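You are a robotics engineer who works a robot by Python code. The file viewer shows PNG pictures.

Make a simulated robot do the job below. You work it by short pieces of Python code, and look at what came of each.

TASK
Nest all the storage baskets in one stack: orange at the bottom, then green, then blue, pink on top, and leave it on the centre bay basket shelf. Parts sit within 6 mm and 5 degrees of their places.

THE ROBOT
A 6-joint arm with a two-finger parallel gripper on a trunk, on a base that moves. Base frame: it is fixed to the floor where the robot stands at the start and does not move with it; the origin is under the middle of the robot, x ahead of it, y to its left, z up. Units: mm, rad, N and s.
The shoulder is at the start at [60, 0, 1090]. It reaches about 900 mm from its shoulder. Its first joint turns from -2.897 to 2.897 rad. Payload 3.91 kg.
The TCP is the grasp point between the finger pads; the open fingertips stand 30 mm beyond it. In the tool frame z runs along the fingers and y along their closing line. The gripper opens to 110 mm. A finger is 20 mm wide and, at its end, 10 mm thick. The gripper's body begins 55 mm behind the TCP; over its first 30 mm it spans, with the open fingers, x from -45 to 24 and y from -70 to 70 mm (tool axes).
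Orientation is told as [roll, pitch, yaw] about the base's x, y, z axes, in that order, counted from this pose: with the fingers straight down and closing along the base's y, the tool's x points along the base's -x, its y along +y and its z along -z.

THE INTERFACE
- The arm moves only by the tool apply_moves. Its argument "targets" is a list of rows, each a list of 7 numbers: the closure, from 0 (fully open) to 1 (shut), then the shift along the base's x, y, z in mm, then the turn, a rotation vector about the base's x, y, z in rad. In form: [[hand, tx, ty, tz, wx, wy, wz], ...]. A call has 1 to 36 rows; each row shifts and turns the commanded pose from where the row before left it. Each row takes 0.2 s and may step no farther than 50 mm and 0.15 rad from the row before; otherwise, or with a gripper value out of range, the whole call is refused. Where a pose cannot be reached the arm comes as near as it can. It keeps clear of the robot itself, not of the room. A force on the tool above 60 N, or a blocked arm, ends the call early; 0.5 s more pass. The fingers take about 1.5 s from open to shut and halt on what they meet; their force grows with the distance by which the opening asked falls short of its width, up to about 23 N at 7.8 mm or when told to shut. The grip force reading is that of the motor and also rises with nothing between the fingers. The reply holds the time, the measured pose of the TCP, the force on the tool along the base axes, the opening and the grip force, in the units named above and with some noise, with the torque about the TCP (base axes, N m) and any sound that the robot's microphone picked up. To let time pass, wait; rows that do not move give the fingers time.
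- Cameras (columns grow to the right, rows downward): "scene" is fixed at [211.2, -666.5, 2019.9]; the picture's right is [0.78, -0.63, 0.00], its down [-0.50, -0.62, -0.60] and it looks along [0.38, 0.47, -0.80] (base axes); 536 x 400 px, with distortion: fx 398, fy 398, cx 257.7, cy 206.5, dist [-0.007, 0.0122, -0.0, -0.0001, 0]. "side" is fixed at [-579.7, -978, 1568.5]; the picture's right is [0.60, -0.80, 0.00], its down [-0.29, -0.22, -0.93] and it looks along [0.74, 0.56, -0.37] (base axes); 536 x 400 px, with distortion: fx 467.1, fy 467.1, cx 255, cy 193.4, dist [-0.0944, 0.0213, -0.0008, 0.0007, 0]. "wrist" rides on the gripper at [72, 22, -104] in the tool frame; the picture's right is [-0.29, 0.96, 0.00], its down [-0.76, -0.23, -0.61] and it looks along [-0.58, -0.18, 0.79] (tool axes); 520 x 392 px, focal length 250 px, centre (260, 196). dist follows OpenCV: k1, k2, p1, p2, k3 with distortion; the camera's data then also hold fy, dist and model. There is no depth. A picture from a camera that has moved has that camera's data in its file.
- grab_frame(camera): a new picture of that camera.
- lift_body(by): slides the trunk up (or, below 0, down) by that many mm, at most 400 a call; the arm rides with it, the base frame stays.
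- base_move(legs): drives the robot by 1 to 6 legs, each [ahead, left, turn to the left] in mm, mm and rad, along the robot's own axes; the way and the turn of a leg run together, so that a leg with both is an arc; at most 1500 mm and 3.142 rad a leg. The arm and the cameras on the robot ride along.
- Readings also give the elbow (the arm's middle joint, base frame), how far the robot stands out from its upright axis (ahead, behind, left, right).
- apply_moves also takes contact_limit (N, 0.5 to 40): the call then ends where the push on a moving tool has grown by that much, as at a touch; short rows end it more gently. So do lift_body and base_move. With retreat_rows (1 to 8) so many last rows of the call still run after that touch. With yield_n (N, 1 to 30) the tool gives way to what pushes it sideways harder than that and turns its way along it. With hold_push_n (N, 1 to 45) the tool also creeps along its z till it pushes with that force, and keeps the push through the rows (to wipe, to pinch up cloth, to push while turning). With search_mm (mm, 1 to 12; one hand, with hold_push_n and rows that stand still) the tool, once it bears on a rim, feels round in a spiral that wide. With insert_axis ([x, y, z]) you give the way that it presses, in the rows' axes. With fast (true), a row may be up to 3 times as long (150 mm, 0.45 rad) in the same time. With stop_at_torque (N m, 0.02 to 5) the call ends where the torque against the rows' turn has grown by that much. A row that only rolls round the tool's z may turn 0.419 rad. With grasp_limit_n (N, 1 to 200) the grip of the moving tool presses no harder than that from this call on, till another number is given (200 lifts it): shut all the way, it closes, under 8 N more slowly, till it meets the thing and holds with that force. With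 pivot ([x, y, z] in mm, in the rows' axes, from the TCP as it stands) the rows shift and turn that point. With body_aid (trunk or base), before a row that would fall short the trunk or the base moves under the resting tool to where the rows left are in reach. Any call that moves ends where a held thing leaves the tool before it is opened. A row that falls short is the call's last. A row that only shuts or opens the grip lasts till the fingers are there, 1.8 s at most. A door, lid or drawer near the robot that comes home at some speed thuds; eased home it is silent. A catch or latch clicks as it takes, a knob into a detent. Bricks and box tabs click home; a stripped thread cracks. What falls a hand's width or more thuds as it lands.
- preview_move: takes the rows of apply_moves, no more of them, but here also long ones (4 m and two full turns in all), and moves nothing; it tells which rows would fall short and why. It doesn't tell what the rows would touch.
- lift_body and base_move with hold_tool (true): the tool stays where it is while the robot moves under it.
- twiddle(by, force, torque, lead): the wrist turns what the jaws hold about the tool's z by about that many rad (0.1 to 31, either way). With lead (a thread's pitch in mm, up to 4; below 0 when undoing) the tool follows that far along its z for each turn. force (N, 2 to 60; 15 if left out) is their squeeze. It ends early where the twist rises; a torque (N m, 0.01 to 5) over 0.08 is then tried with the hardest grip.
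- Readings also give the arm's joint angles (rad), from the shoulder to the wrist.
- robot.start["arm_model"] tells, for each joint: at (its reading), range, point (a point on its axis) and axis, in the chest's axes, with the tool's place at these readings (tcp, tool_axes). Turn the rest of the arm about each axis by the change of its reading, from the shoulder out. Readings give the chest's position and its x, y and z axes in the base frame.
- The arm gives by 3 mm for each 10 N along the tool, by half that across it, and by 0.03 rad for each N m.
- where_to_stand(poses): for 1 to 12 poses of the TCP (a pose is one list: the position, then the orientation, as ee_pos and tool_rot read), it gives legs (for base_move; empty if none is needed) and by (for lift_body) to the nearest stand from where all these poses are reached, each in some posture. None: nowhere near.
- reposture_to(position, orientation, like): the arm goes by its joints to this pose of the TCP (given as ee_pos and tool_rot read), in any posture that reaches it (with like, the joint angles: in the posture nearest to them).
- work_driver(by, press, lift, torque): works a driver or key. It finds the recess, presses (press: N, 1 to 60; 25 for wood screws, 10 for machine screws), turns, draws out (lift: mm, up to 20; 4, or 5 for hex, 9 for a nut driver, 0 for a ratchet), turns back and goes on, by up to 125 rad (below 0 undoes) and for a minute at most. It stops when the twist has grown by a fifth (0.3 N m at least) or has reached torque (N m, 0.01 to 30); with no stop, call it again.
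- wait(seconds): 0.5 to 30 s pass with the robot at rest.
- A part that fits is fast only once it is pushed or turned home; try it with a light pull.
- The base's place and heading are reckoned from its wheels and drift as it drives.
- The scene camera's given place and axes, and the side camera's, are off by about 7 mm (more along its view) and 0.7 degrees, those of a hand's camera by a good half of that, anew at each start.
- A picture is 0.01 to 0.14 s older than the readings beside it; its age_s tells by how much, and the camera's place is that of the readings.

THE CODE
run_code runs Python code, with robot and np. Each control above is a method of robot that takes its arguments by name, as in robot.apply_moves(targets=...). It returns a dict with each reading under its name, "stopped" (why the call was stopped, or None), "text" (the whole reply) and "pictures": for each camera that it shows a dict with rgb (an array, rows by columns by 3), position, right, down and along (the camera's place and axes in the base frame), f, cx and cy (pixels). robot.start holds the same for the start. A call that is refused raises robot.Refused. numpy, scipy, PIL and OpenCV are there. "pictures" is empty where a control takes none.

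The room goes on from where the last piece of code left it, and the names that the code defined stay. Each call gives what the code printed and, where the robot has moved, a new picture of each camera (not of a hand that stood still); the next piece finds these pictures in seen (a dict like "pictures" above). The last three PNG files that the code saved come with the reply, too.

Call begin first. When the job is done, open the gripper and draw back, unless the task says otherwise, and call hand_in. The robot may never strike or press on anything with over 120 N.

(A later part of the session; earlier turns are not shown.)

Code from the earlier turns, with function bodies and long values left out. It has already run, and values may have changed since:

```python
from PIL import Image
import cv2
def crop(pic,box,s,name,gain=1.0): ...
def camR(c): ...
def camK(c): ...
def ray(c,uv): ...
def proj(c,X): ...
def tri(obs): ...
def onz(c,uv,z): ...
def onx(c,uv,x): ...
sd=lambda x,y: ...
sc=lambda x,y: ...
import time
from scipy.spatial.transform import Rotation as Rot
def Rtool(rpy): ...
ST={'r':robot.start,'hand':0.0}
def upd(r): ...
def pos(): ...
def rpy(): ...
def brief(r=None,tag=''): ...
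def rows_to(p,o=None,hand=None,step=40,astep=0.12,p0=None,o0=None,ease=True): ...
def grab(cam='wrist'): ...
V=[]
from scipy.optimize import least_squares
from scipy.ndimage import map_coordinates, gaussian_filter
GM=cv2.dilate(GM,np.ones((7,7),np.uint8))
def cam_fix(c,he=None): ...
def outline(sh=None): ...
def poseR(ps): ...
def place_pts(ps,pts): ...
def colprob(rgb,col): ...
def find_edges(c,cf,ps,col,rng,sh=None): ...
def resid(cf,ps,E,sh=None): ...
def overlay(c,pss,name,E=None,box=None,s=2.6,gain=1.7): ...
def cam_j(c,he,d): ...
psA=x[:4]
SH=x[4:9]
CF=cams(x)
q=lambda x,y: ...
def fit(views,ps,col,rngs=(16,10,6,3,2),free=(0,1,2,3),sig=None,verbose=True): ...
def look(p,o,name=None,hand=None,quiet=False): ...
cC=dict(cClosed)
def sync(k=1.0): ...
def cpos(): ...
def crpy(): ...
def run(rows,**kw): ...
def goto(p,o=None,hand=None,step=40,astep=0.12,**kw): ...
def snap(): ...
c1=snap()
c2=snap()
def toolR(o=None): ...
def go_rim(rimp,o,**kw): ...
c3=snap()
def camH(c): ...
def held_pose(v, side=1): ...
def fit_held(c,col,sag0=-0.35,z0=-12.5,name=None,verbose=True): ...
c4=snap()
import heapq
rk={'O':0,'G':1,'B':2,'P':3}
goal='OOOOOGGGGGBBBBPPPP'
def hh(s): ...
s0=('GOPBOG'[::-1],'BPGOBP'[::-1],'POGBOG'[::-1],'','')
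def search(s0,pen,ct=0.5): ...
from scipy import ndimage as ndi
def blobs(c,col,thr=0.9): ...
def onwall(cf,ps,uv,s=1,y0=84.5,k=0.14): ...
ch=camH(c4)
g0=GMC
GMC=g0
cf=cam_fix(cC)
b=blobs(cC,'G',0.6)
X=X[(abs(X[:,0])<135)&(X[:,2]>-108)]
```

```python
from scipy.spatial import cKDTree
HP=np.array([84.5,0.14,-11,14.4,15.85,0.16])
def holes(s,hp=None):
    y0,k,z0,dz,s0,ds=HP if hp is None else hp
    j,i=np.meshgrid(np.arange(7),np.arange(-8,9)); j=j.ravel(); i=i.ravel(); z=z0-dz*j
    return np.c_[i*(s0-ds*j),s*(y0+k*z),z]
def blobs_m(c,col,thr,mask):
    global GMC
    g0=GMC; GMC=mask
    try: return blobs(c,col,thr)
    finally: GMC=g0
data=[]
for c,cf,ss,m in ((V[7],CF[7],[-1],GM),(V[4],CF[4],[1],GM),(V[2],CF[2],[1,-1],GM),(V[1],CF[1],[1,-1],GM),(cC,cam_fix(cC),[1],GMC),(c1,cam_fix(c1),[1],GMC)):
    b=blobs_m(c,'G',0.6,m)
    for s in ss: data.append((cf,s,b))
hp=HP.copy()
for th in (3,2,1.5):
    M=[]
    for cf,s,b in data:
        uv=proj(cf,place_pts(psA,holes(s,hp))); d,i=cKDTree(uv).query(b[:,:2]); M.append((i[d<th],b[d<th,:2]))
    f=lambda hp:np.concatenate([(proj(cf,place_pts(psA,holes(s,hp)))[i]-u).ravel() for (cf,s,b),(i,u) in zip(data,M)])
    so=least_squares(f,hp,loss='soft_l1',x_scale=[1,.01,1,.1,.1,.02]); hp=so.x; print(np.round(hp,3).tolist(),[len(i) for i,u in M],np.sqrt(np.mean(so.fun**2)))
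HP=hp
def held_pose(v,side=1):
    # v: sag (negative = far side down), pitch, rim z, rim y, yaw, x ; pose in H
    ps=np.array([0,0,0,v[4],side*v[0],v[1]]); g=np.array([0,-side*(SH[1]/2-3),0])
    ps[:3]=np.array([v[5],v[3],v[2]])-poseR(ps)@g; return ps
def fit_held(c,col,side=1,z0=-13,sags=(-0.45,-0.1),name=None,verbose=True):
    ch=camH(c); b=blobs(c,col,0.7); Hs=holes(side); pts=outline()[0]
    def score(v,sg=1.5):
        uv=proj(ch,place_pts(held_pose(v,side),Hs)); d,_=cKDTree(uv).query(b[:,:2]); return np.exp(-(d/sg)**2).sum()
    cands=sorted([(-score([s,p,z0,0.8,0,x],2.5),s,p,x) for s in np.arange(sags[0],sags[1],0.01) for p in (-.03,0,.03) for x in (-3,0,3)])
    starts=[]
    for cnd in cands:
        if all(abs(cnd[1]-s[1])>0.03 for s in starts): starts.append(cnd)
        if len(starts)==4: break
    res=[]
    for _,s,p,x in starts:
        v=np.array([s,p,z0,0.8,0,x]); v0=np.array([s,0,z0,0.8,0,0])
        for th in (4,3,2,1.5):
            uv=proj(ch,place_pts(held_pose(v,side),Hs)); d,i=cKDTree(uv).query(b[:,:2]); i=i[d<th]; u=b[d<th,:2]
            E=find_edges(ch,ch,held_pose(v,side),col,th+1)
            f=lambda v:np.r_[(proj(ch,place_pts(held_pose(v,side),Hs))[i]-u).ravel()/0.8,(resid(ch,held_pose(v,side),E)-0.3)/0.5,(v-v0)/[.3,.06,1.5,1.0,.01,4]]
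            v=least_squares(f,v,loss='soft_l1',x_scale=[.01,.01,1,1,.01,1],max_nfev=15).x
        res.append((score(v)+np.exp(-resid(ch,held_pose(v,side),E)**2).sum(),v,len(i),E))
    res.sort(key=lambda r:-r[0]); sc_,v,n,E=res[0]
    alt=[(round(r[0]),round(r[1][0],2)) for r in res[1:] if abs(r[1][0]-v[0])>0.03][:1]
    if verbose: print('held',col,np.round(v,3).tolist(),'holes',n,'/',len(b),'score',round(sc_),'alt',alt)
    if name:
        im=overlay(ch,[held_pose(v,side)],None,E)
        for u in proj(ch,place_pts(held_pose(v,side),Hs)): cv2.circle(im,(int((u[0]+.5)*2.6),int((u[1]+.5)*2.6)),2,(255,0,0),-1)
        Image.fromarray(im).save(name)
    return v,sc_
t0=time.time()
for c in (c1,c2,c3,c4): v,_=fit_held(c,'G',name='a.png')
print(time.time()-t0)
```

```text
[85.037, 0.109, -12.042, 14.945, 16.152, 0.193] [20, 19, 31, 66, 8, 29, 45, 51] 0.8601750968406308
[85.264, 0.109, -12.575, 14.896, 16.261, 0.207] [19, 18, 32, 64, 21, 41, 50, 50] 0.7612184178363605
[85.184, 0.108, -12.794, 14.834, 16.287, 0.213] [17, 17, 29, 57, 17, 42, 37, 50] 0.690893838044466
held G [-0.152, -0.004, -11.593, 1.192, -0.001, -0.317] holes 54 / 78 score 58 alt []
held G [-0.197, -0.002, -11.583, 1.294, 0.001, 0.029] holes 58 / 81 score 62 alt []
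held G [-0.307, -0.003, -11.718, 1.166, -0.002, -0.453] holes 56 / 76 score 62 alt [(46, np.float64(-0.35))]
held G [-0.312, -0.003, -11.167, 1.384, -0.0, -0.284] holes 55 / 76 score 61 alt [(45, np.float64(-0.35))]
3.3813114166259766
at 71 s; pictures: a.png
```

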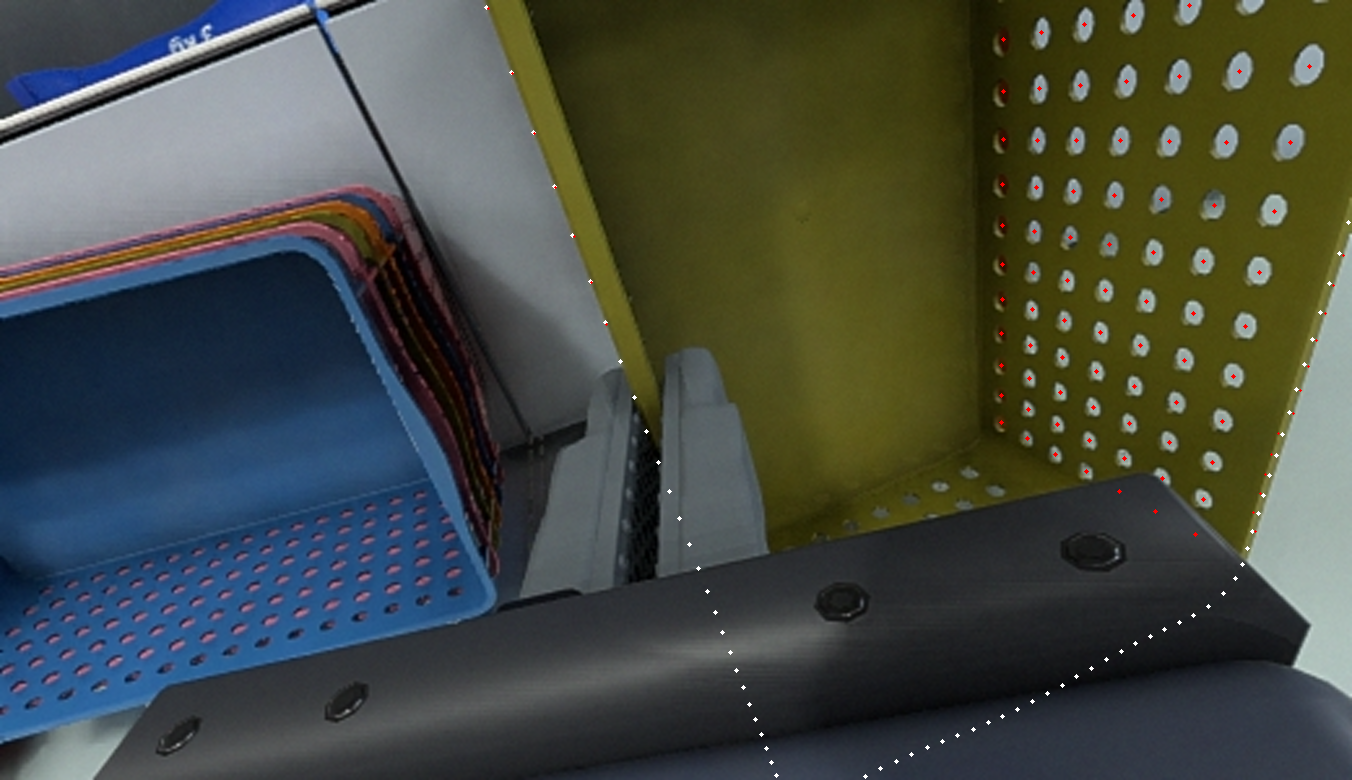

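```python
HB={'v':v,'side':1,'col':'G'}
def Rh(): return ST['cR'].as_matrix()
def basket_now():
    ps=held_pose(HB['v'],HB['side']); c=cpos()+Rh()@ps[:3]; e=Rot.from_matrix(Rh()@poseR(ps)).as_euler('ZYX'); return c,e
def hand_for(c,e):
    ps=held_pose(HB['v'],HB['side']); R=Rot.from_euler('ZYX',e).as_matrix()@poseR(ps).T
    return np.array(c)-R@ps[:3],Rot.from_matrix(R)
def path_rows(wps,step=22,astep=0.07,hand=1):
    c,e=basket_now(); Q=[np.r_[c,e]]+[np.r_[w,0,0] for w in wps]; Q=np.array(Q,float)
    L=[max(np.linalg.norm(b[:3]-a[:3])/step,np.linalg.norm(b[3:]-a[3:])/astep,1e-6) for a,b in zip(Q[:-1],Q[1:])]
    s=np.r_[0,np.cumsum(L)]; n=max(1,int(np.ceil(s[-1])))
    wt=np.r_[0.33,0.67,np.ones(n-1),0.67,0.33] if n>1 else np.ones(1)
    u=np.cumsum(wt)/wt.sum()*s[-1]; p,R=cpos(),ST['cR']; rows=[]
    for t in u:
        qq=np.array([np.interp(t,s,Q[:,k]) for k in range(6)]); p2,R2=hand_for(qq[:3],qq[3:])
        rows.append([hand,*(p2-p),*(R2*R.inv()).as_rotvec()]); p,R=p2,R2
    return rows
def reach_ok(rows):
    k=int(np.ceil(len(rows)/30)); big=[]
    for i in range(0,len(rows),k):
        d=np.zeros(3); R=Rot.identity()
        for r_ in rows[i:i+k]: d+=r_[1:4]; R=Rot.from_rotvec(r_[4:7])*R
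        big.append([float(x) for x in (rows[i][0],*d,*R.as_rotvec())])
    t=robot.preview_move(targets=big)['text']
    if 'every row is in reach' not in t: print('PREVIEW',t); return False
    return True
def carry(wps,step=22,astep=0.07,check=True,**kw):
    rows=path_rows(wps,step,astep)
    if check and not reach_ok(rows): raise RuntimeError('reach')
    return run(rows,**kw)
print(basket_now())
psB=np.array([730,-290.7,1022.5,1.464-np.pi])
carry([[700,45,1160,0]],astep=0.04)
carry([[662,30,1175,0],[662,-250,1175,psB[3]],[psB[0],psB[1],1160,psB[3]]]); upd(robot.wait(seconds=0.5)); brief()
c5=snap(); HB['v'],_=fit_held(c5,'G',name='a.png'); print(basket_now())
crop(grab('side'),(230,90,450,290),5,'c.png',1.7)
crop(grab('scene'),(210,130,410,330),5,'b.png',1.7)
```

```text
(array([ 701.3,   45.6, 1143. ]), array([-0. , -0. , -0.1]))
 t 81.0 p [637.4, -279.0, 1168.4] rot [0.313, 0.003, -1.672] F [0.3, 0.5, -1.1] T [0.04, 0.16, 0.0] w 5.1 gf 22.9 stop None
held G [-0.318, -0.006, -10.14, 1.514, 0.003, -0.405] holes 68 / 99 score 75 alt []
(array([ 729.9, -289.7, 1160. ]), array([-1.7, -0. , -0. ]))
at 81 s; pictures: scene, wrist, side, a.png, c.png, b.png
```

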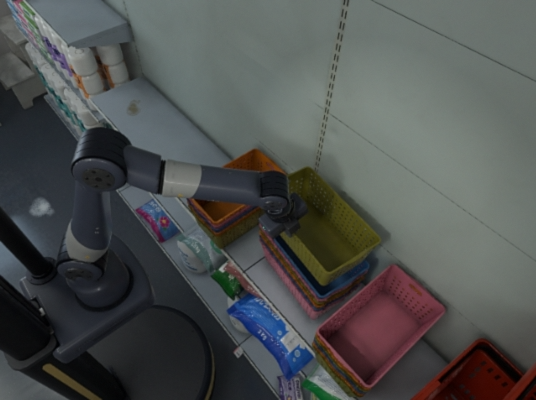

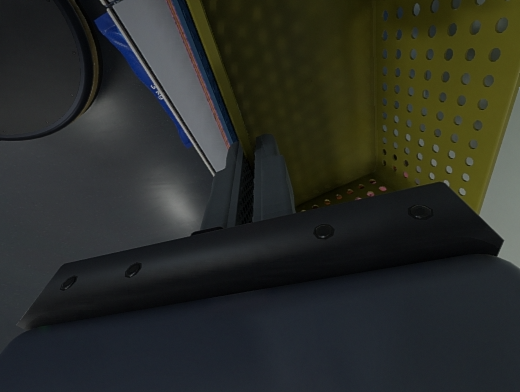

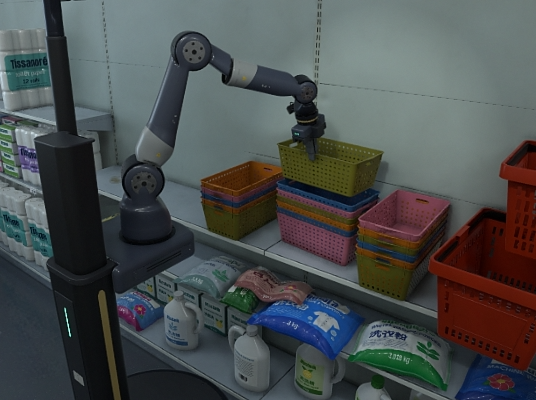

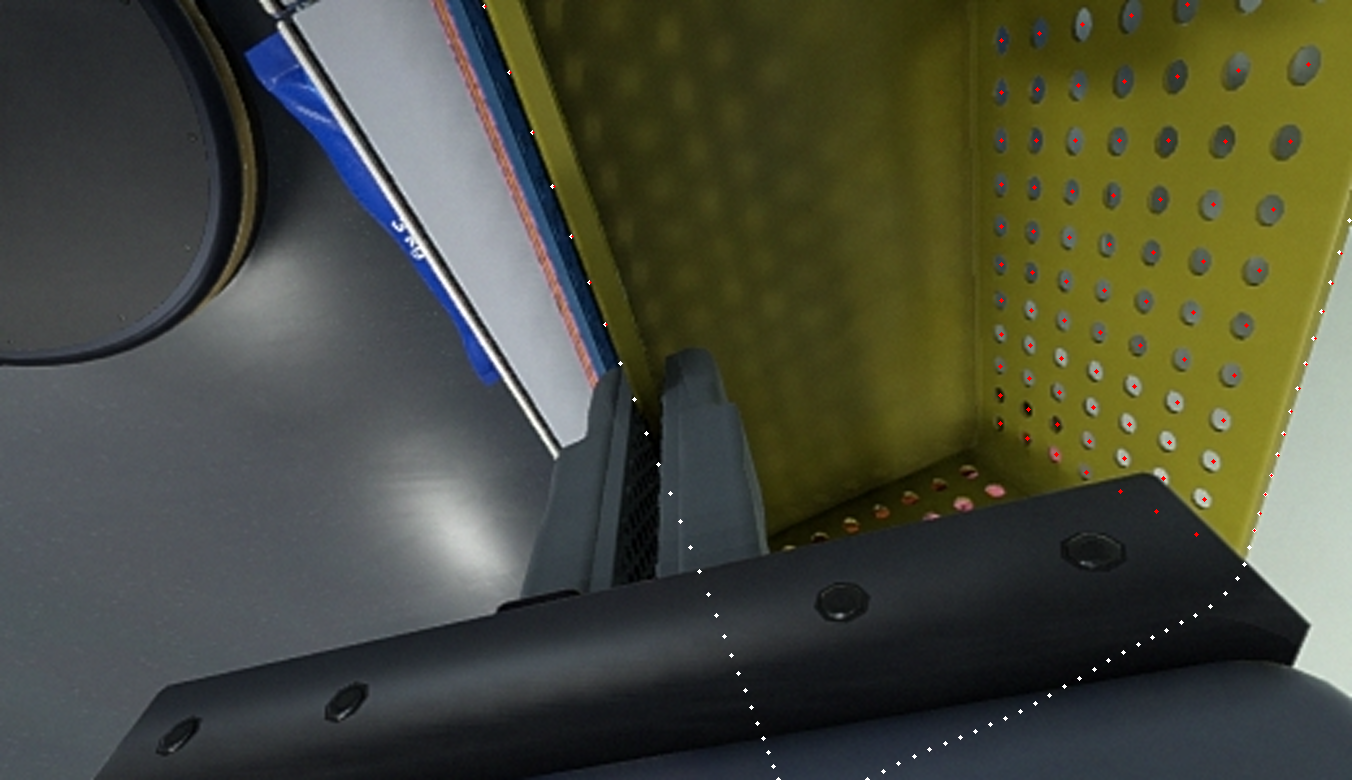

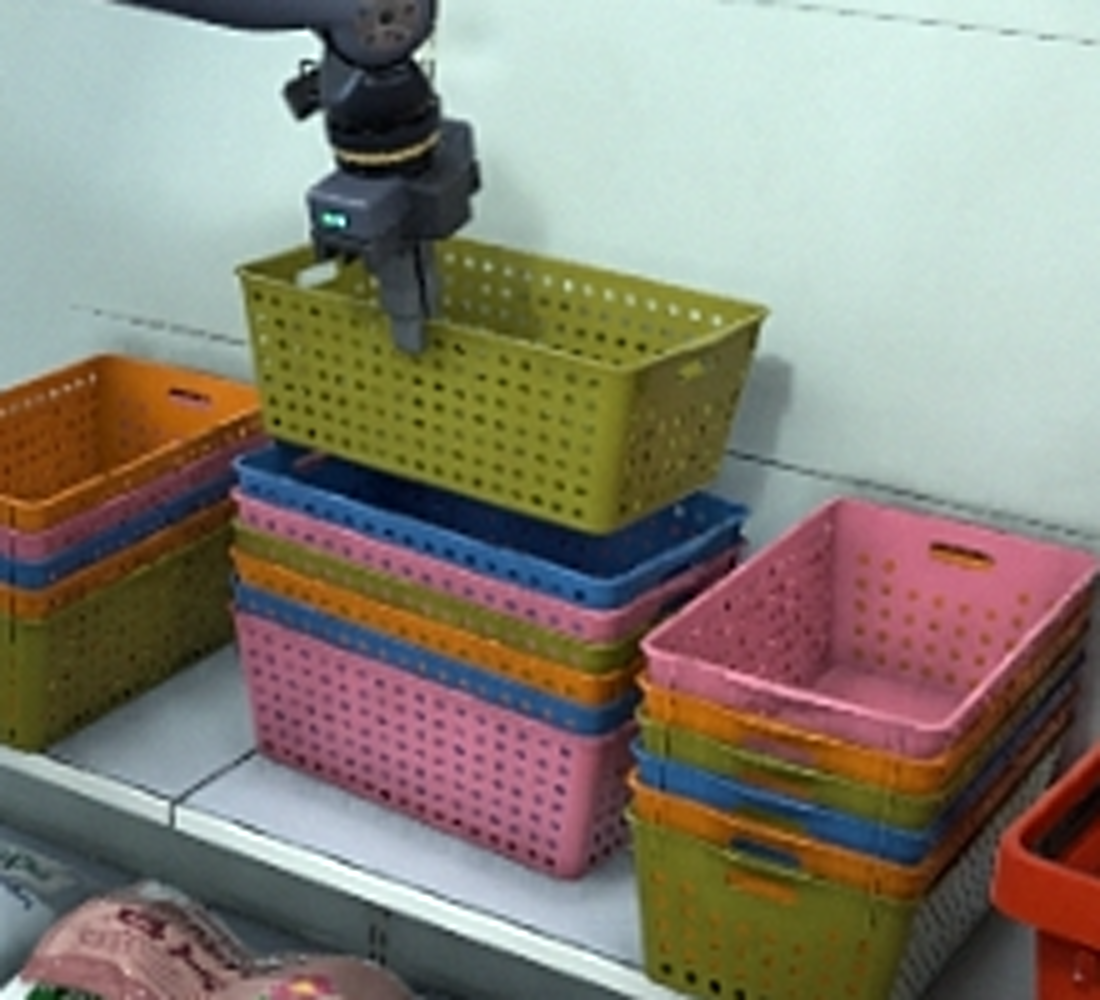

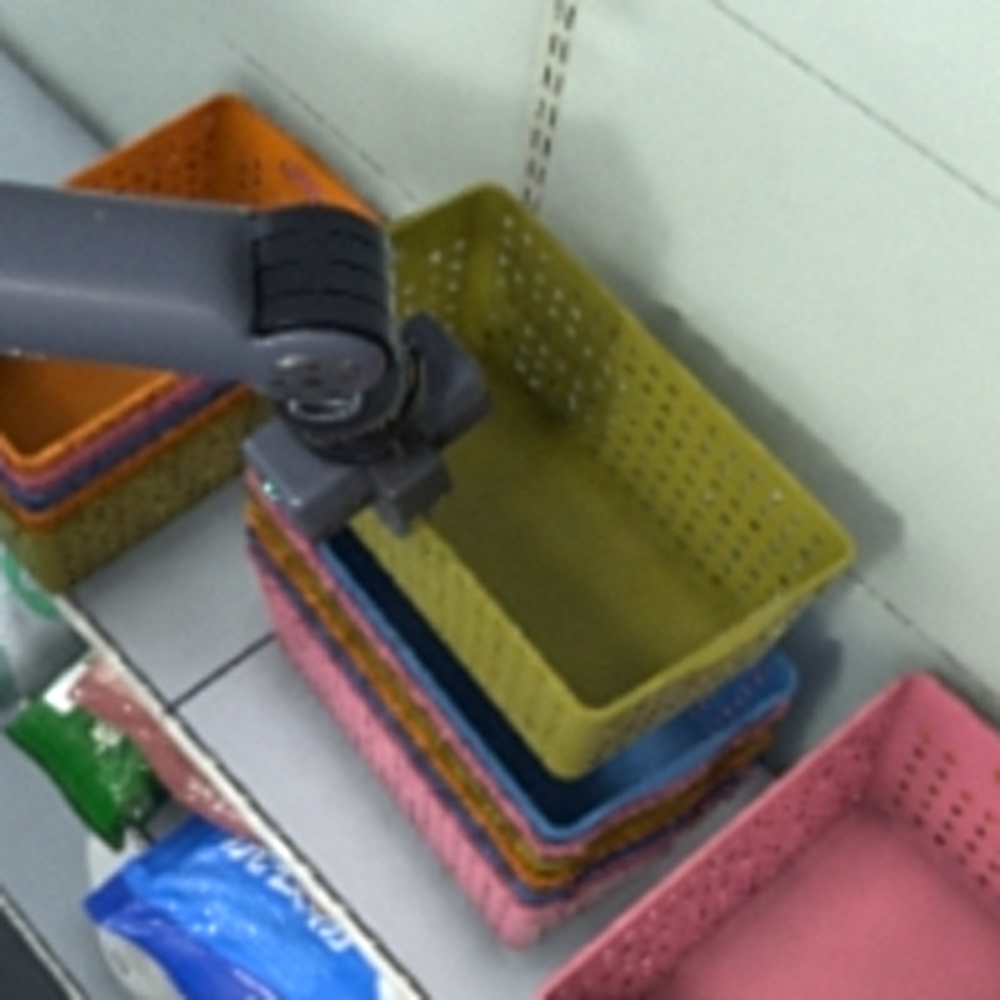

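```python
carry([[psB[0],psB[1],1155,psB[3]]],check=False)
carry([[psB[0],psB[1],1085,psB[3]]],step=10,check=False,contact_limit=3); brief()
v,_=fit_held(snap(),'G')
carry([[psB[0],psB[1],1046,psB[3]]],step=5,check=False,contact_limit=3); brief(); print(basket_now())
upd(robot.wait(seconds=0.6)); brief()
v,_=fit_held(snap(),'G',name='a.png')
crop(grab('side'),(230,90,450,290),5,'c.png',1.7)
```

```text
t 84.9 p [634.9, -283.1, 1095.6] rot [0.319, 0.011, -1.682] F [-0.7, 0.4, -1.0] T [0.02, 0.09, 0.03] w 5.1 gf 23.3 stop None
held G [-0.327, -0.005, -8.671, 2.085, 0.004, -0.097] holes 65 / 88 score 72 alt [(51, np.float64(-0.36))]
STOPPED stopped in row 11: the force on the tool changed by as much as was asked; the commanded pose now lies on the row's line, as far along as the tool got
 t 88.2 p [638.3, -281.1, 1055.7] rot [0.318, 0.004, -1.682] F [-0.5, 0.7, 0.1] T [-0.01, 0.13, 0.02] w 5.1 gf 22.7 stop stopped in row 11: the force on the tool changed by as much as was asked; the commanded pose now lies on the row's line, as far along as the tool got
(array([ 730.7, -290.9, 1046.6]), array([-1.7, -0. ,  0. ]))
 t 88.8 p [638.3, -281.1, 1055.7] rot [0.318, 0.004, -1.682] F [0.6, 0.0, -1.2] T [-0.05, 0.1, 0.03] w 5.1 gf 22.9 stop None
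held G [-0.322, -0.006, -9.659, 1.95, 0.006, -0.05] holes 63 / 84 score 70 alt [(57, np.float64(-0.29))]
at 89 s; pictures: scene, wrist, side, a.png, c.png
```

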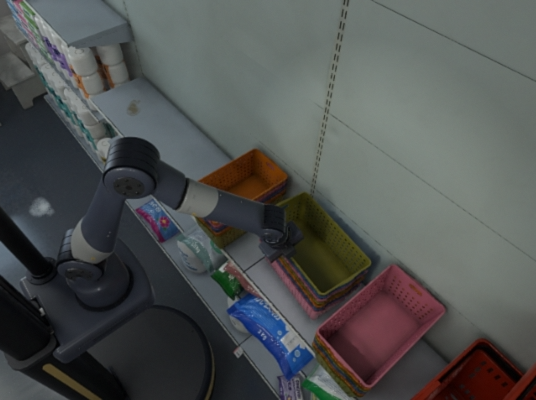

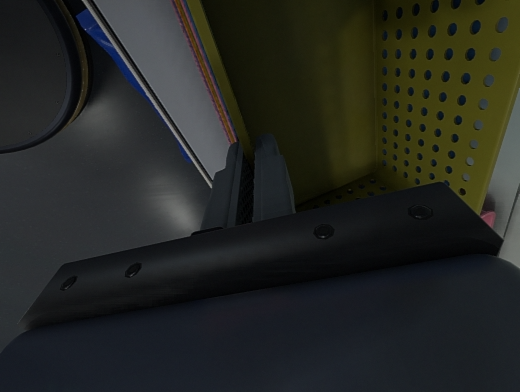

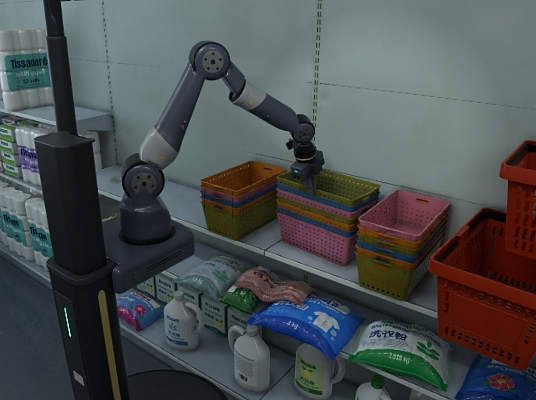

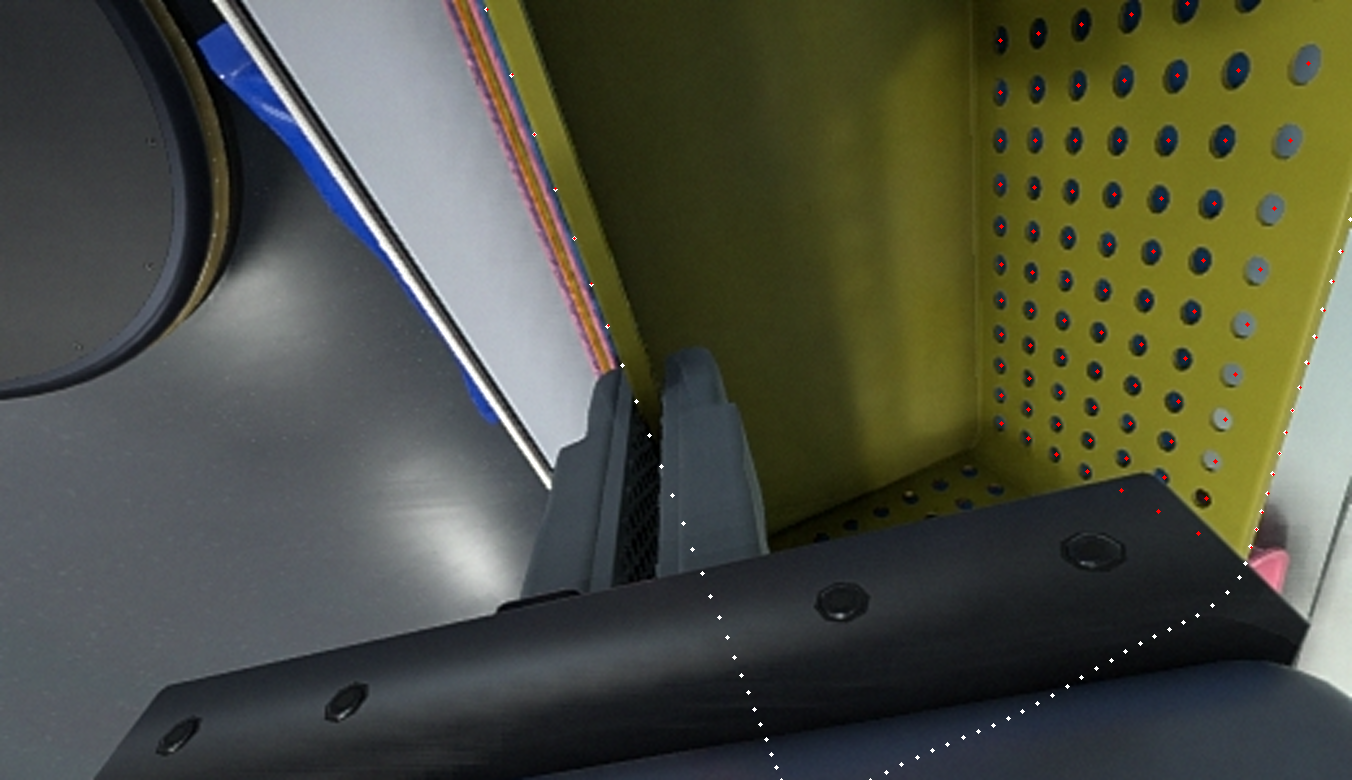

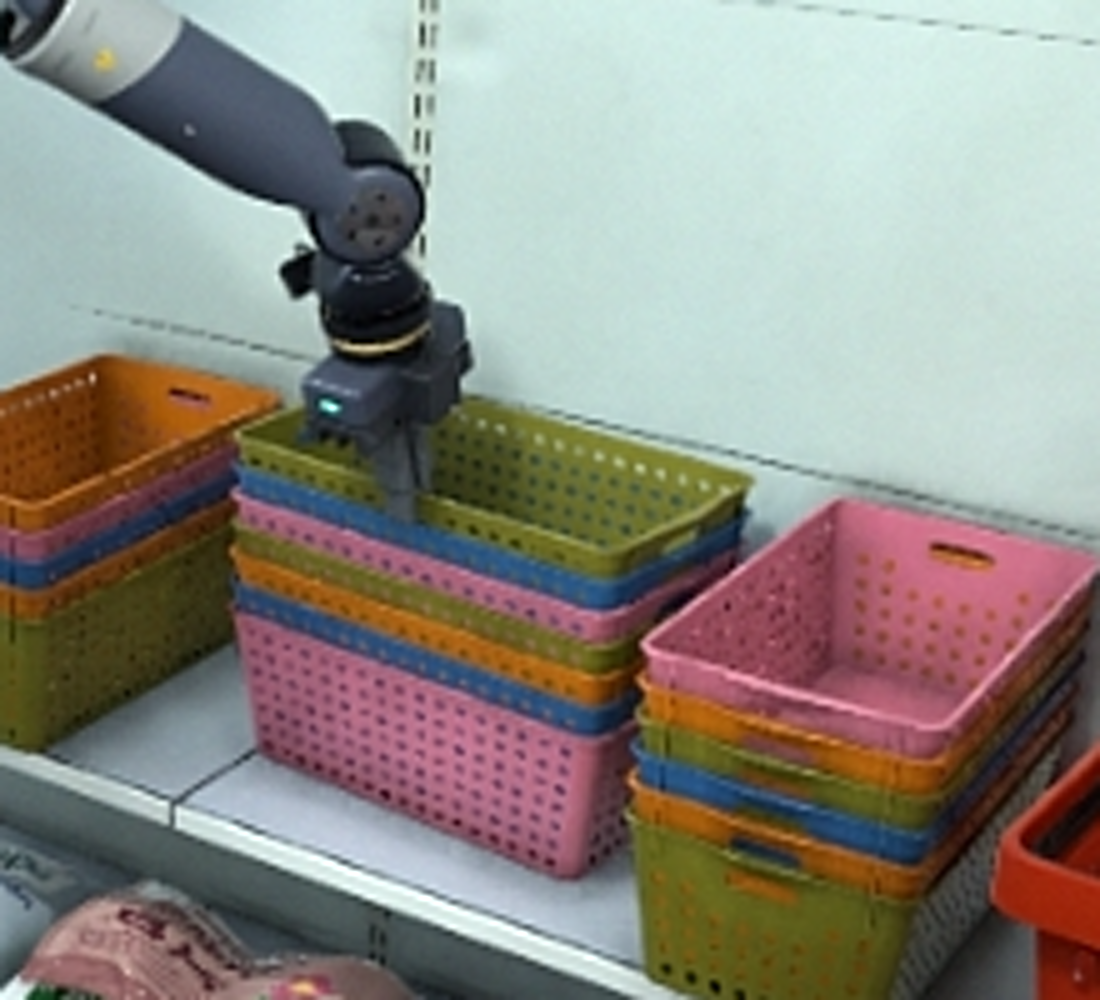

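```python
def release(up=45):
    run([[0.86,0,0,0,0,0,0]]); run([[0.86,0,0,0,0,0,0]]*2); brief(tag='released')
    goto(cpos()-toolR()[:,2]*32,step=12); goto(cpos()+[0,0,up-30],hand=0.0)
release()
STK={'A':dict(ps=psA.copy(),cols=list('GOBPO')),'B':dict(ps=psB.copy(),cols=list('PBOGPBG')),'C':dict(ps=np.array([707,-572,1022,0.]),cols=list('GOBGOP'))}
Z1=922.5;PITCH=20.0
def ztop(k): return Z1+PITCH*(len(STK[k]['cols'])-1)
def view_pose(k,h=235):
    ps=STK[k]['ps']; yaw=ps[3]; z=ztop(k)+h
    if abs(np.sin(yaw))>0.7:   # long axis along y: camera on the robot's side, looking at the wall
        return np.array([ps[0]-25,ps[1]-20,z]),np.array([0,0.12,0.])
    return np.array([ps[0]-95,ps[1]-5,z+30]),np.array([0,0.05,0.])
def locate(k,name=None,h=235,pose=None,rngs=(14,8,4,2.5)):
    p,o=pose or view_pose(k,h); goto(p,o,hand=0.0); upd(robot.wait(seconds=0.5))
    if ST['r']['width']<108: upd(robot.wait(seconds=1.0))
    c=snap(); ps=STK[k]['ps'].copy(); ps[2]=ztop(k); col=STK[k]['cols'][-1]
    ps2,E,inl=fit([c],ps,col,rngs=rngs,sig=[30,30,1.0,.2],verbose=False)
    print('locate',k,col,np.round(ps2[:3],1).tolist(),round(ps2[3],4),'moved',np.round(ps2-ps,3)[[0,1,2]].round(1).tolist(),round(ps2[3]-ps[3],3),'inl',inl,'/',len(E[0]))
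    if name: overlay(c,[ps2],name,E[0],box=(0,0,520,260),s=2)
    STK[k]['img']=c
    if inl<55: raise RuntimeError('poor fit')
    STK[k]['ps']=ps2; return ps2
locate('B','a.png'); locate('A','b.png')
```

```text
released t 89.8 p [638.7, -281.3, 1055.8] rot [0.316, 0.004, -1.682] F [-0.4, -0.6, 1.0] T [-0.03, 0.05, 0.02] w 15.0 gf 0.1 stop None
WARN pose error [ -5.9   1.8 -17.9] chest axes: [[1.0, -0.0018, -0.0009], [0.0018, 1.0, 0.0003], [0.0009, -0.0003, 1.0]]
locate B G [730.4, -291.4, 1044.1] -1.6809 moved [0.4, -0.7, 1.6] -0.003 inl 108 / 108
WARN pose error [ -5.4   3.6 -12.9] chest axes: [[1.0, -0.0018, -0.0005], [0.0018, 1.0, -0.0005], [0.0005, 0.0005, 1.0]]
locate A O [707.3, 44.3, 1001.2] -0.007 moved [0.5, -1.3, -1.3] -0.006 inl 80 / 98
at 100 s; pictures: scene, wrist, side, a.png, b.png
```

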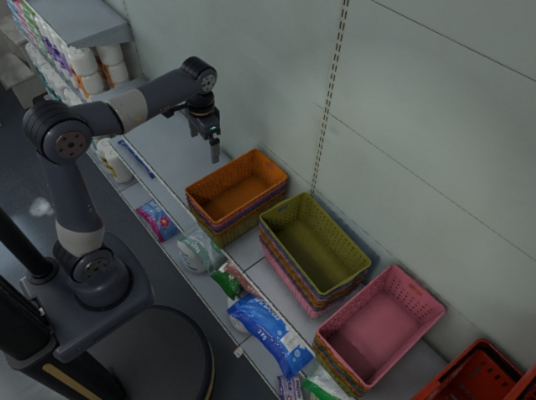

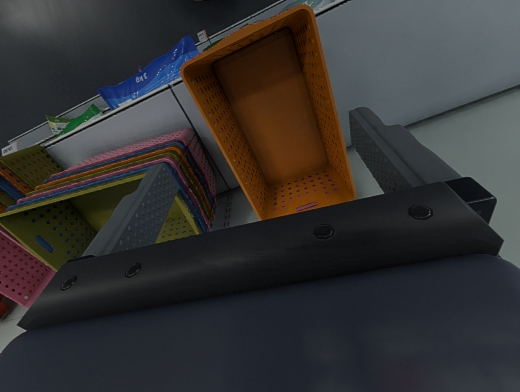

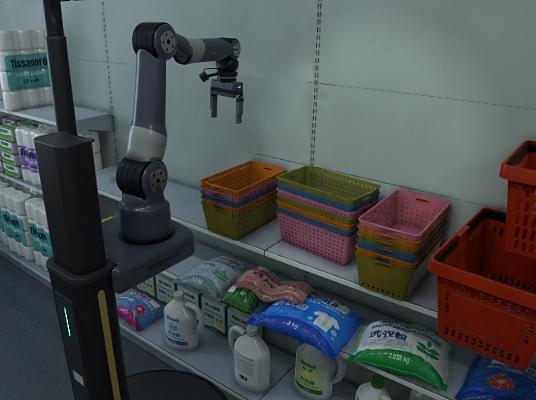

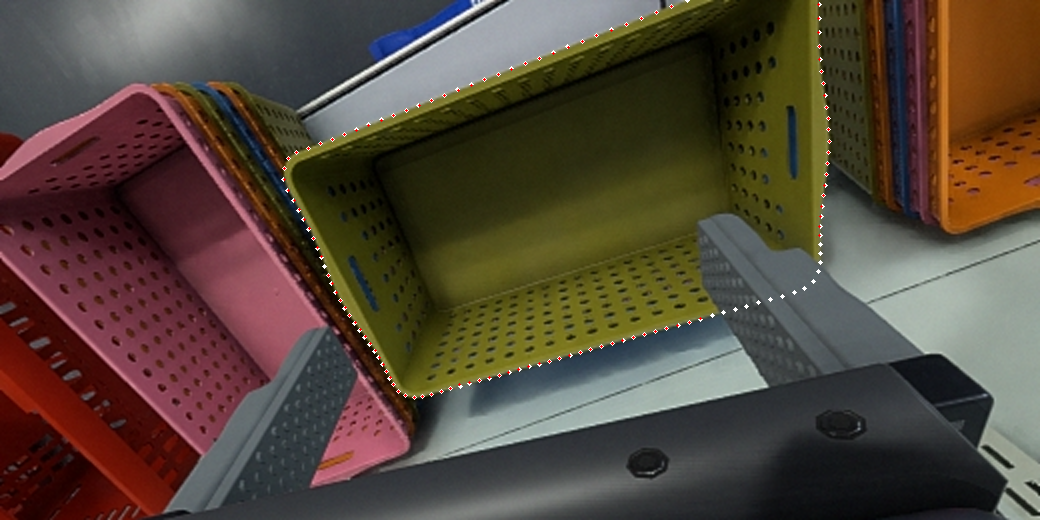

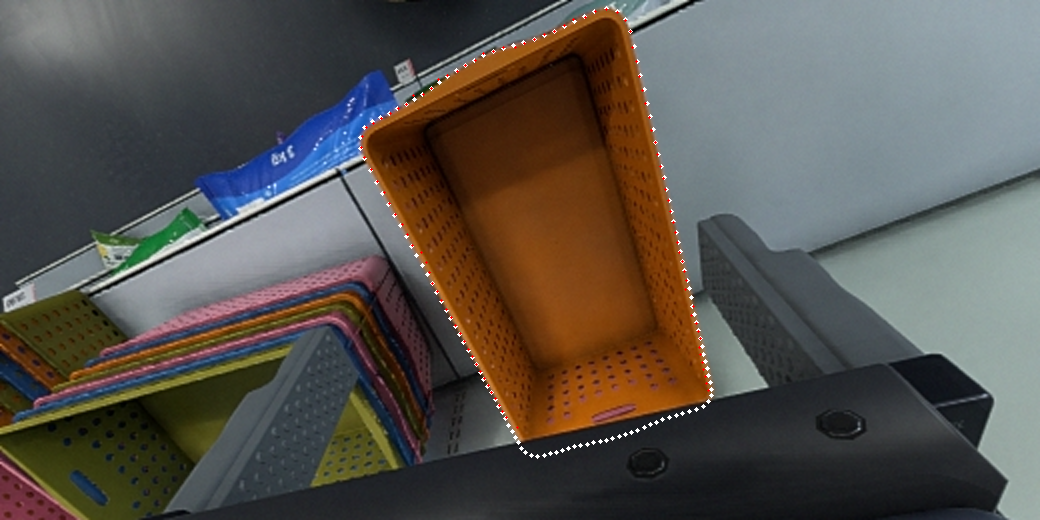

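```python
print(ST['r']['text']); print(cpos(),crpy().round(3).tolist()); print(STK['B']['img']['tcp'],STK['B']['img']['rpy'].tolist(),STK['A']['img']['tcp'],STK['A']['img']['rpy'].tolist())
```

```text
time: 100.4
ee_pos: [606.4, 44.1, 1254.5]
tool_rot: [0.019, 0.033, -0.102]
force: [-0.9, -0.7, -0.1]
mean force: [0.21, -0.22, 0.25]
torque: [0.04, -0.02, 0.0]
width: 109.6
gripper_force: 0.0
joint angles: [-0.096, 0.312, 0.0, 1.286, 0.026, 1.571, 0.197]
elbow: [275.8, 6.3, 1501.1]
trunk travel left (down, up): [-584.0, 6.0]
robot x, y, heading: [133.8, 1.3, 0.001]
stands out: [520.0, 296.0, 296.0, 296.0]
chest position: [136.1, -0.2, 1144.2]
chest axes: [[1.0, -0.0018, -0.0005], [0.0018, 1.0, -0.0005], [0.0005, 0.0005, 1.0]]
[ 610.5   41.5 1264.3] [0.005, 0.046, -0.025]
[ 698.9 -309.1 1259.5] [0.016, 0.09, -0.136] [ 606.4   44.1 1254.5] [0.019, 0.033, -0.102]
at 100 s; pictures: none, as the robot has not moved
```

```python
def perr():
    return np.linalg.norm(pos()-ST['cp']),(Rot.from_euler('xyz',rpy())*ST['cR'].inv()).magnitude()
KEYS=('time','ee_pos','tool_rot','force','mean force','torque','width','gripper_force','joint angles','elbow','trunk travel','robot x','stands out','chest','joints allow')
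def extra(r): return [l for l in r['text'].split('\n') if not l.startswith(KEYS)]
def run(rows,**kw):
    ST['off']=False
    for i in range(0,len(rows),36):
        ch=[[float(x) for x in row] for row in rows[i:i+36]]
        t0=ST['r']['time']; r=upd(robot.apply_moves(targets=ch,**kw)); ST['hand']=ch[-1][0]
        for row in ch: ST['cp']=ST['cp']+row[1:4]; ST['cR']=Rot.from_rotvec(row[4:7])*ST['cR']
        if r['stopped']: print('STOPPED',r['stopped'][:90]); sync(1.0); break
        if extra(r): print('NOTE',extra(r))
        e,a=perr()
        if e>4.5 or a>0.025:
            print('WARN pose error',np.round(pos()-ST['cp'],1),round(a,3),'rows',len(ch),'dt',round(r['time']-t0,1),r['joint angles'])
            upd(robot.wait(seconds=0.5)); e,a=perr()
            if e>4.5 or a>0.025: sync(1.0); ST['off']=True; break
        sync(0.25)
    return r
def goto(p,o=None,hand=None,step=40,astep=0.12,**kw):
    o=crpy() if o is None else o
    for k in range(3):
        r=run(rows_to(p,o,hand,step,astep,p0=cpos(),o0=crpy()),**kw)
        if not ST['off']: return r
    raise RuntimeError('cannot reach')
sync(1.0)
goto([629,-280,1130],[0.316,0,-1.682]); brief()
goto([705,-311,1277],[0,0.12,0]); brief()
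locate('C','a.png',pose=(np.array([615,-500,1290]),np.array([-0.15,0.05,0])))
```

```text
t 104.4 p [629.9, -280.4, 1132.4] rot [0.309, -0.005, -1.679] F [-0.4, 0.1, -0.1] T [0.0, -0.02, 0.03] w 109.6 gf 0.1 stop None
NOTE ['out of reach, approached as far as the arm can: row 16 (row 16: joint 5 at its end (1 is at the shoulder); short by 5.0 mm and 0.035 rad)']
WARN pose error [ -6.8   2.5 -13.4] 0.15 rows 18 dt 3.8 [0.541, 0.951, 0.0, 0.264, -0.021, 2.005, -0.408]
NOTE ['out of reach, approached as far as the arm can: row 2 (row 2: joint 5 at its end (1 is at the shoulder); short by 5.0 mm and 0.035 rad)']
WARN pose error [ -8.8   4.  -11.9] 0.131 rows 5 dt 1.2 [0.538, 0.948, 0.0, 0.269, -0.031, 2.007, -0.426]
NOTE ['out of reach, approached as far as the arm can: row 2 (row 2: joint 5 at its end (1 is at the shoulder); short by 3.0 mm and 0.017 rad)']
WARN pose error [ -8.2   3.5 -10.9] 0.115 rows 5 dt 0.7 [0.536, 0.953, 0.0, 0.257, -0.035, 2.016, -0.443]
Traceback (most recent call last):
  File "code22", line 29, in <module>
    goto([705,-311,1277],[0,0.12,0]); brief()
    ~~~~^^^^^^^^^^^^^^^^^^^^^^^^^^^^
  File "code22", line 26, in goto
    raise RuntimeError('cannot reach')
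RuntimeError: cannot reach
at 112 s; pictures: scene, wrist, side
```

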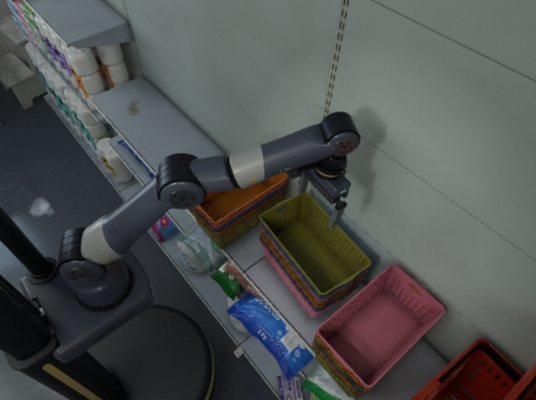

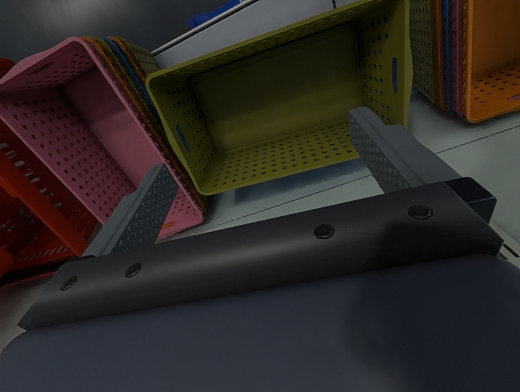

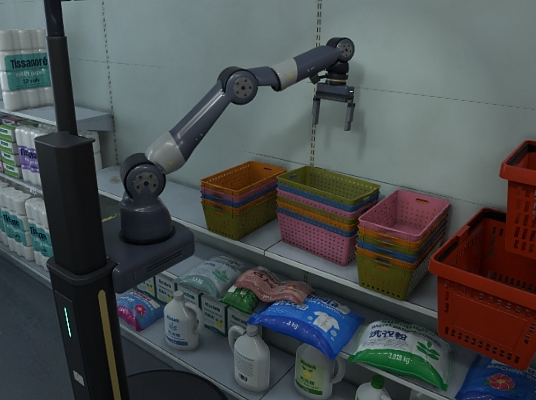

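```python
sync(1.0)
def view_pose(k,h=235):
    ps=STK[k]['ps']; yaw=ps[3]; z=ztop(k)+h
    if abs(np.sin(yaw))>0.7: return np.array([ps[0]-25,ps[1]-10,z-15]),np.array([0,0.0,0.])
    return np.array([ps[0]-90,ps[1]-5,z+30]),np.array([0,0.0,0.])
def base(): return np.array(ST['r']['robot x, y, heading'],float)
def base_to(y,x=150):
    b=base(); d=np.array([x-b[0],y-b[1]]); cs,sn=np.cos(b[2]),np.sin(b[2])
    r=upd(robot.base_move(legs=[[float(cs*d[0]+sn*d[1]),float(-sn*d[0]+cs*d[1]),float(-b[2])]]))
    if r['stopped'] or extra(r): print('BASE',r['stopped'],extra(r))
    upd(robot.wait(seconds=0.5)); sync(1.0); print('base',base().tolist())
goto([600,-300,1230],[0,0,0])
locate('C','a.png',pose=(np.array([600,-450,1240]),np.array([-0.2,0.0,0])))
locate('A')
base_to(240)
locate('A','b.png')
look([640,450,1200],[0,0,0],'c.png');
```

```text
locate C P [705.4, -574.4, 1023.8] -0.0022 moved [-1.6, -2.4, 1.3] -0.002 inl 87 / 97
locate A O [708.0, 44.2, 1000.2] -0.0043 moved [0.7, -0.1, -2.3] 0.003 inl 95 / 116
base [149.6, 246.6, -0.003]
locate A O [708.2, 47.0, 1000.1] -0.0063 moved [0.3, 2.8, -2.4] -0.002 inl 95 / 117
 t 130.7 p [639.1, 450.5, 1198.1] rot [0.001, 0.001, 0.0] F [0.4, 1.1, 0.1] T [0.0, -0.04, -0.03] w 109.6 gf 0.1 stop None
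at 131 s; pictures: scene, wrist, side, a.png, b.png, c.png
```

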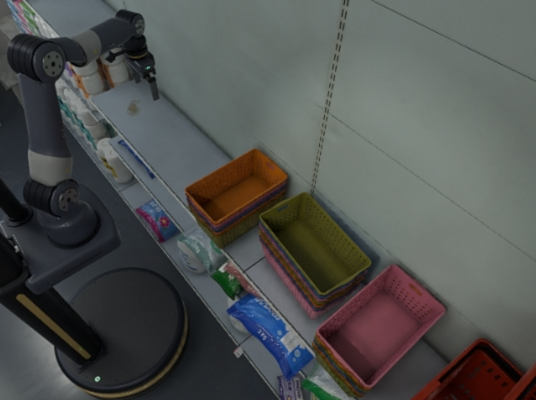

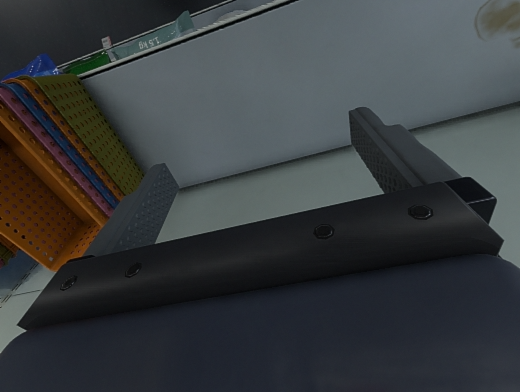

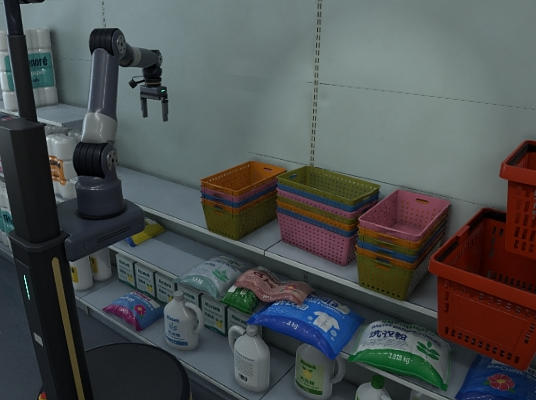

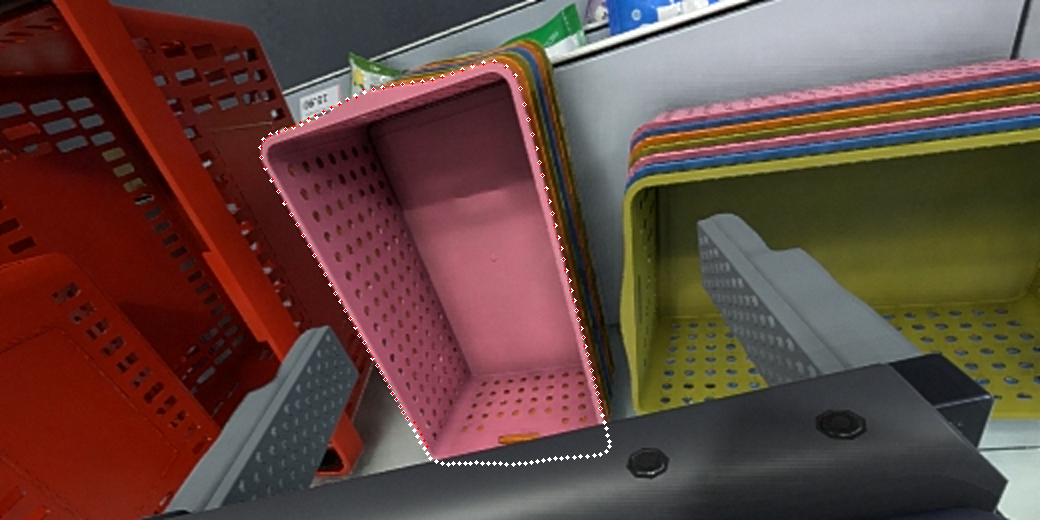

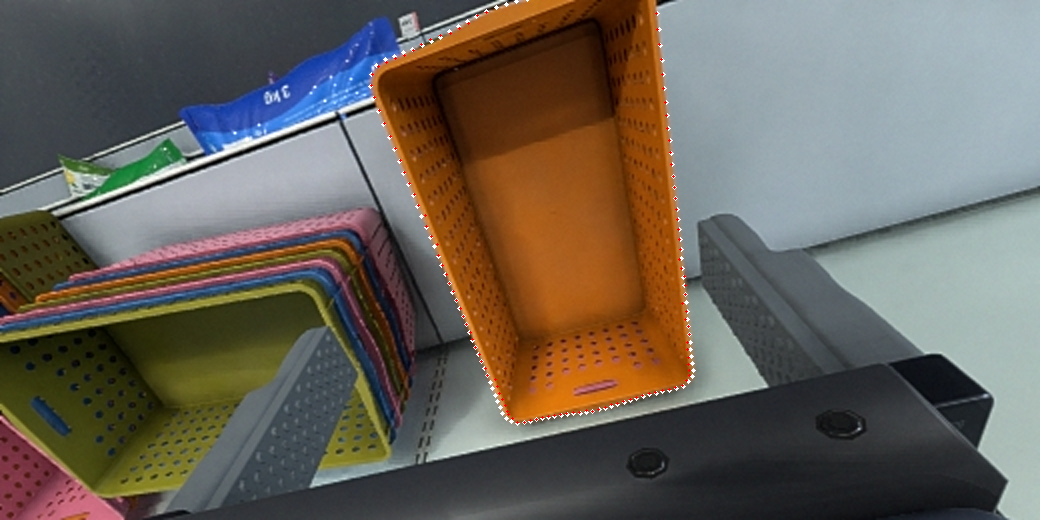

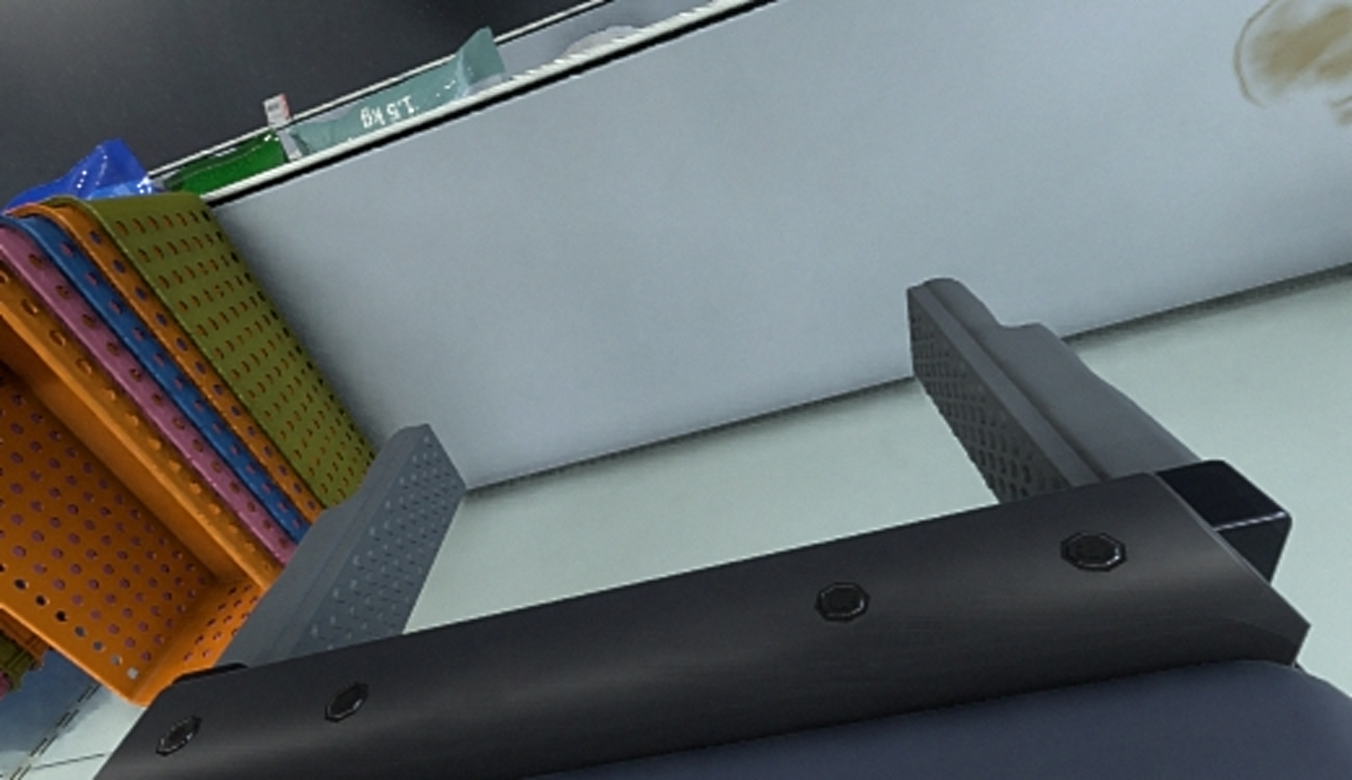

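```python
Z1=922.3
def wrap(a): return (a+np.pi)%(2*np.pi)-np.pi
def pick(k,psi_near,side,lift=135,opening=0.73,name=None,dx=0.0):
    ps=STK[k]['ps']; z=ztop(k); col=STK[k]['cols'][-1]
    psi=ps[3]+np.pi*np.round((psi_near-ps[3])/np.pi)
    n=-side*np.array([-np.sin(psi),np.cos(psi),0]); ax=np.array([np.cos(psi),np.sin(psi),0])
    rim=np.array([ps[0],ps[1],z])+n*(SH[1]/2-3)+ax*dx
    o=np.array([side*0.14,0,psi]); tz=Rtool(o)[:,2]; tcp=rim-tz*12.8
    zs=max(z+80,cpos()[2]-150)
    pre=tcp-tz*36
    hi=np.r_[pre[:2],max(ztop(j) for j in STK if STK[j]['cols'] and np.linalg.norm(STK[j]['ps'][:2]-pre[:2])<330)+75]
    goto(hi,o,hand=opening); goto(pre,o,step=25); 
    for _ in range(3):
        if abs(ST['r']['width']-110*(1-opening))>3: run([[opening,0,0,0,0,0,0]]*3)
    r=goto(tcp,o,step=9,contact_limit=4)
    if r['stopped'] and np.linalg.norm(pos()-tcp)>3: brief(); raise RuntimeError('touched on the way down')
    run([[1,0,0,0,0,0,0]]); run([[1,0,0,0,0,0,0]]*2); brief(tag='grip')
    if not 3<ST['r']['width']<7.5: raise RuntimeError('odd grip width')
    GPt=np.array([0,0,12.8]); back=np.array([-1.,0,0]) if abs(np.sin(psi))<0.5 else np.zeros(3)
    rows=[]; p,oo=cpos(),crpy()
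    for dz,ln in ((2,.17),(4,.21),(7,.25),(12,.28),(20,.30),(30,.31)):
        o2=np.array([side*ln,0,psi]); p2=rim+[0,0,dz]+back*0.04*dz-Rtool(o2)@GPt
        rows+=rows_to(p2,o2,1,p0=p,o0=oo); p,oo=p2,o2
    rows+=rows_to(p+[0,0,lift-30]+back*0.04*(lift-30),oo,1,step=15,p0=p,o0=oo)[1:]
    d=np.sum([r_[1:4] for r_ in rows],0)
    r=run(rows); 
    if r['stopped'] or ST['off']: raise RuntimeError('lift stopped')
    upd(robot.wait(seconds=0.8)); mf=[l for l in ST['r']['text'].split('\n') if l.startswith('mean force')]
    c=snap(); v,sc_=fit_held(c,col,side,name=name); print('lifted',mf,'T',ST['r']['torque'],'w',ST['r']['width'])
    HB.update(v=v,side=side,col=col,img=c); STK[k]['cols'].pop()
    return v,sc_
goto([640,200,1150],[0,0,0])
v,sc_=pick('A',0,-1,name='a.png'); print(basket_now())
crop(grab('side'),(150,80,370,280),5,'c.png',1.7)
```

```text
grip t 140.2 p [708.1, 137.3, 1018.0] rot [-0.14, 0.004, -0.006] F [0.1, 0.2, 0.1] T [0.04, -0.01, 0.04] w 4.9 gf 22.6 stop None
held O [-0.369, 0.002, -15.066, 0.333, -0.003, -1.848] holes 85 / 137 score 81 alt [(78, np.float64(-0.33))]
lifted ['mean force: [-0.44, -0.07, -1.67]'] T [0.11, -0.01, 0.03] w 5.0
(array([ 701.2,   47.1, 1126.3]), array([-0. , -0. ,  0.1]))
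at 145 s; pictures: scene, wrist, side, a.png, c.png
```

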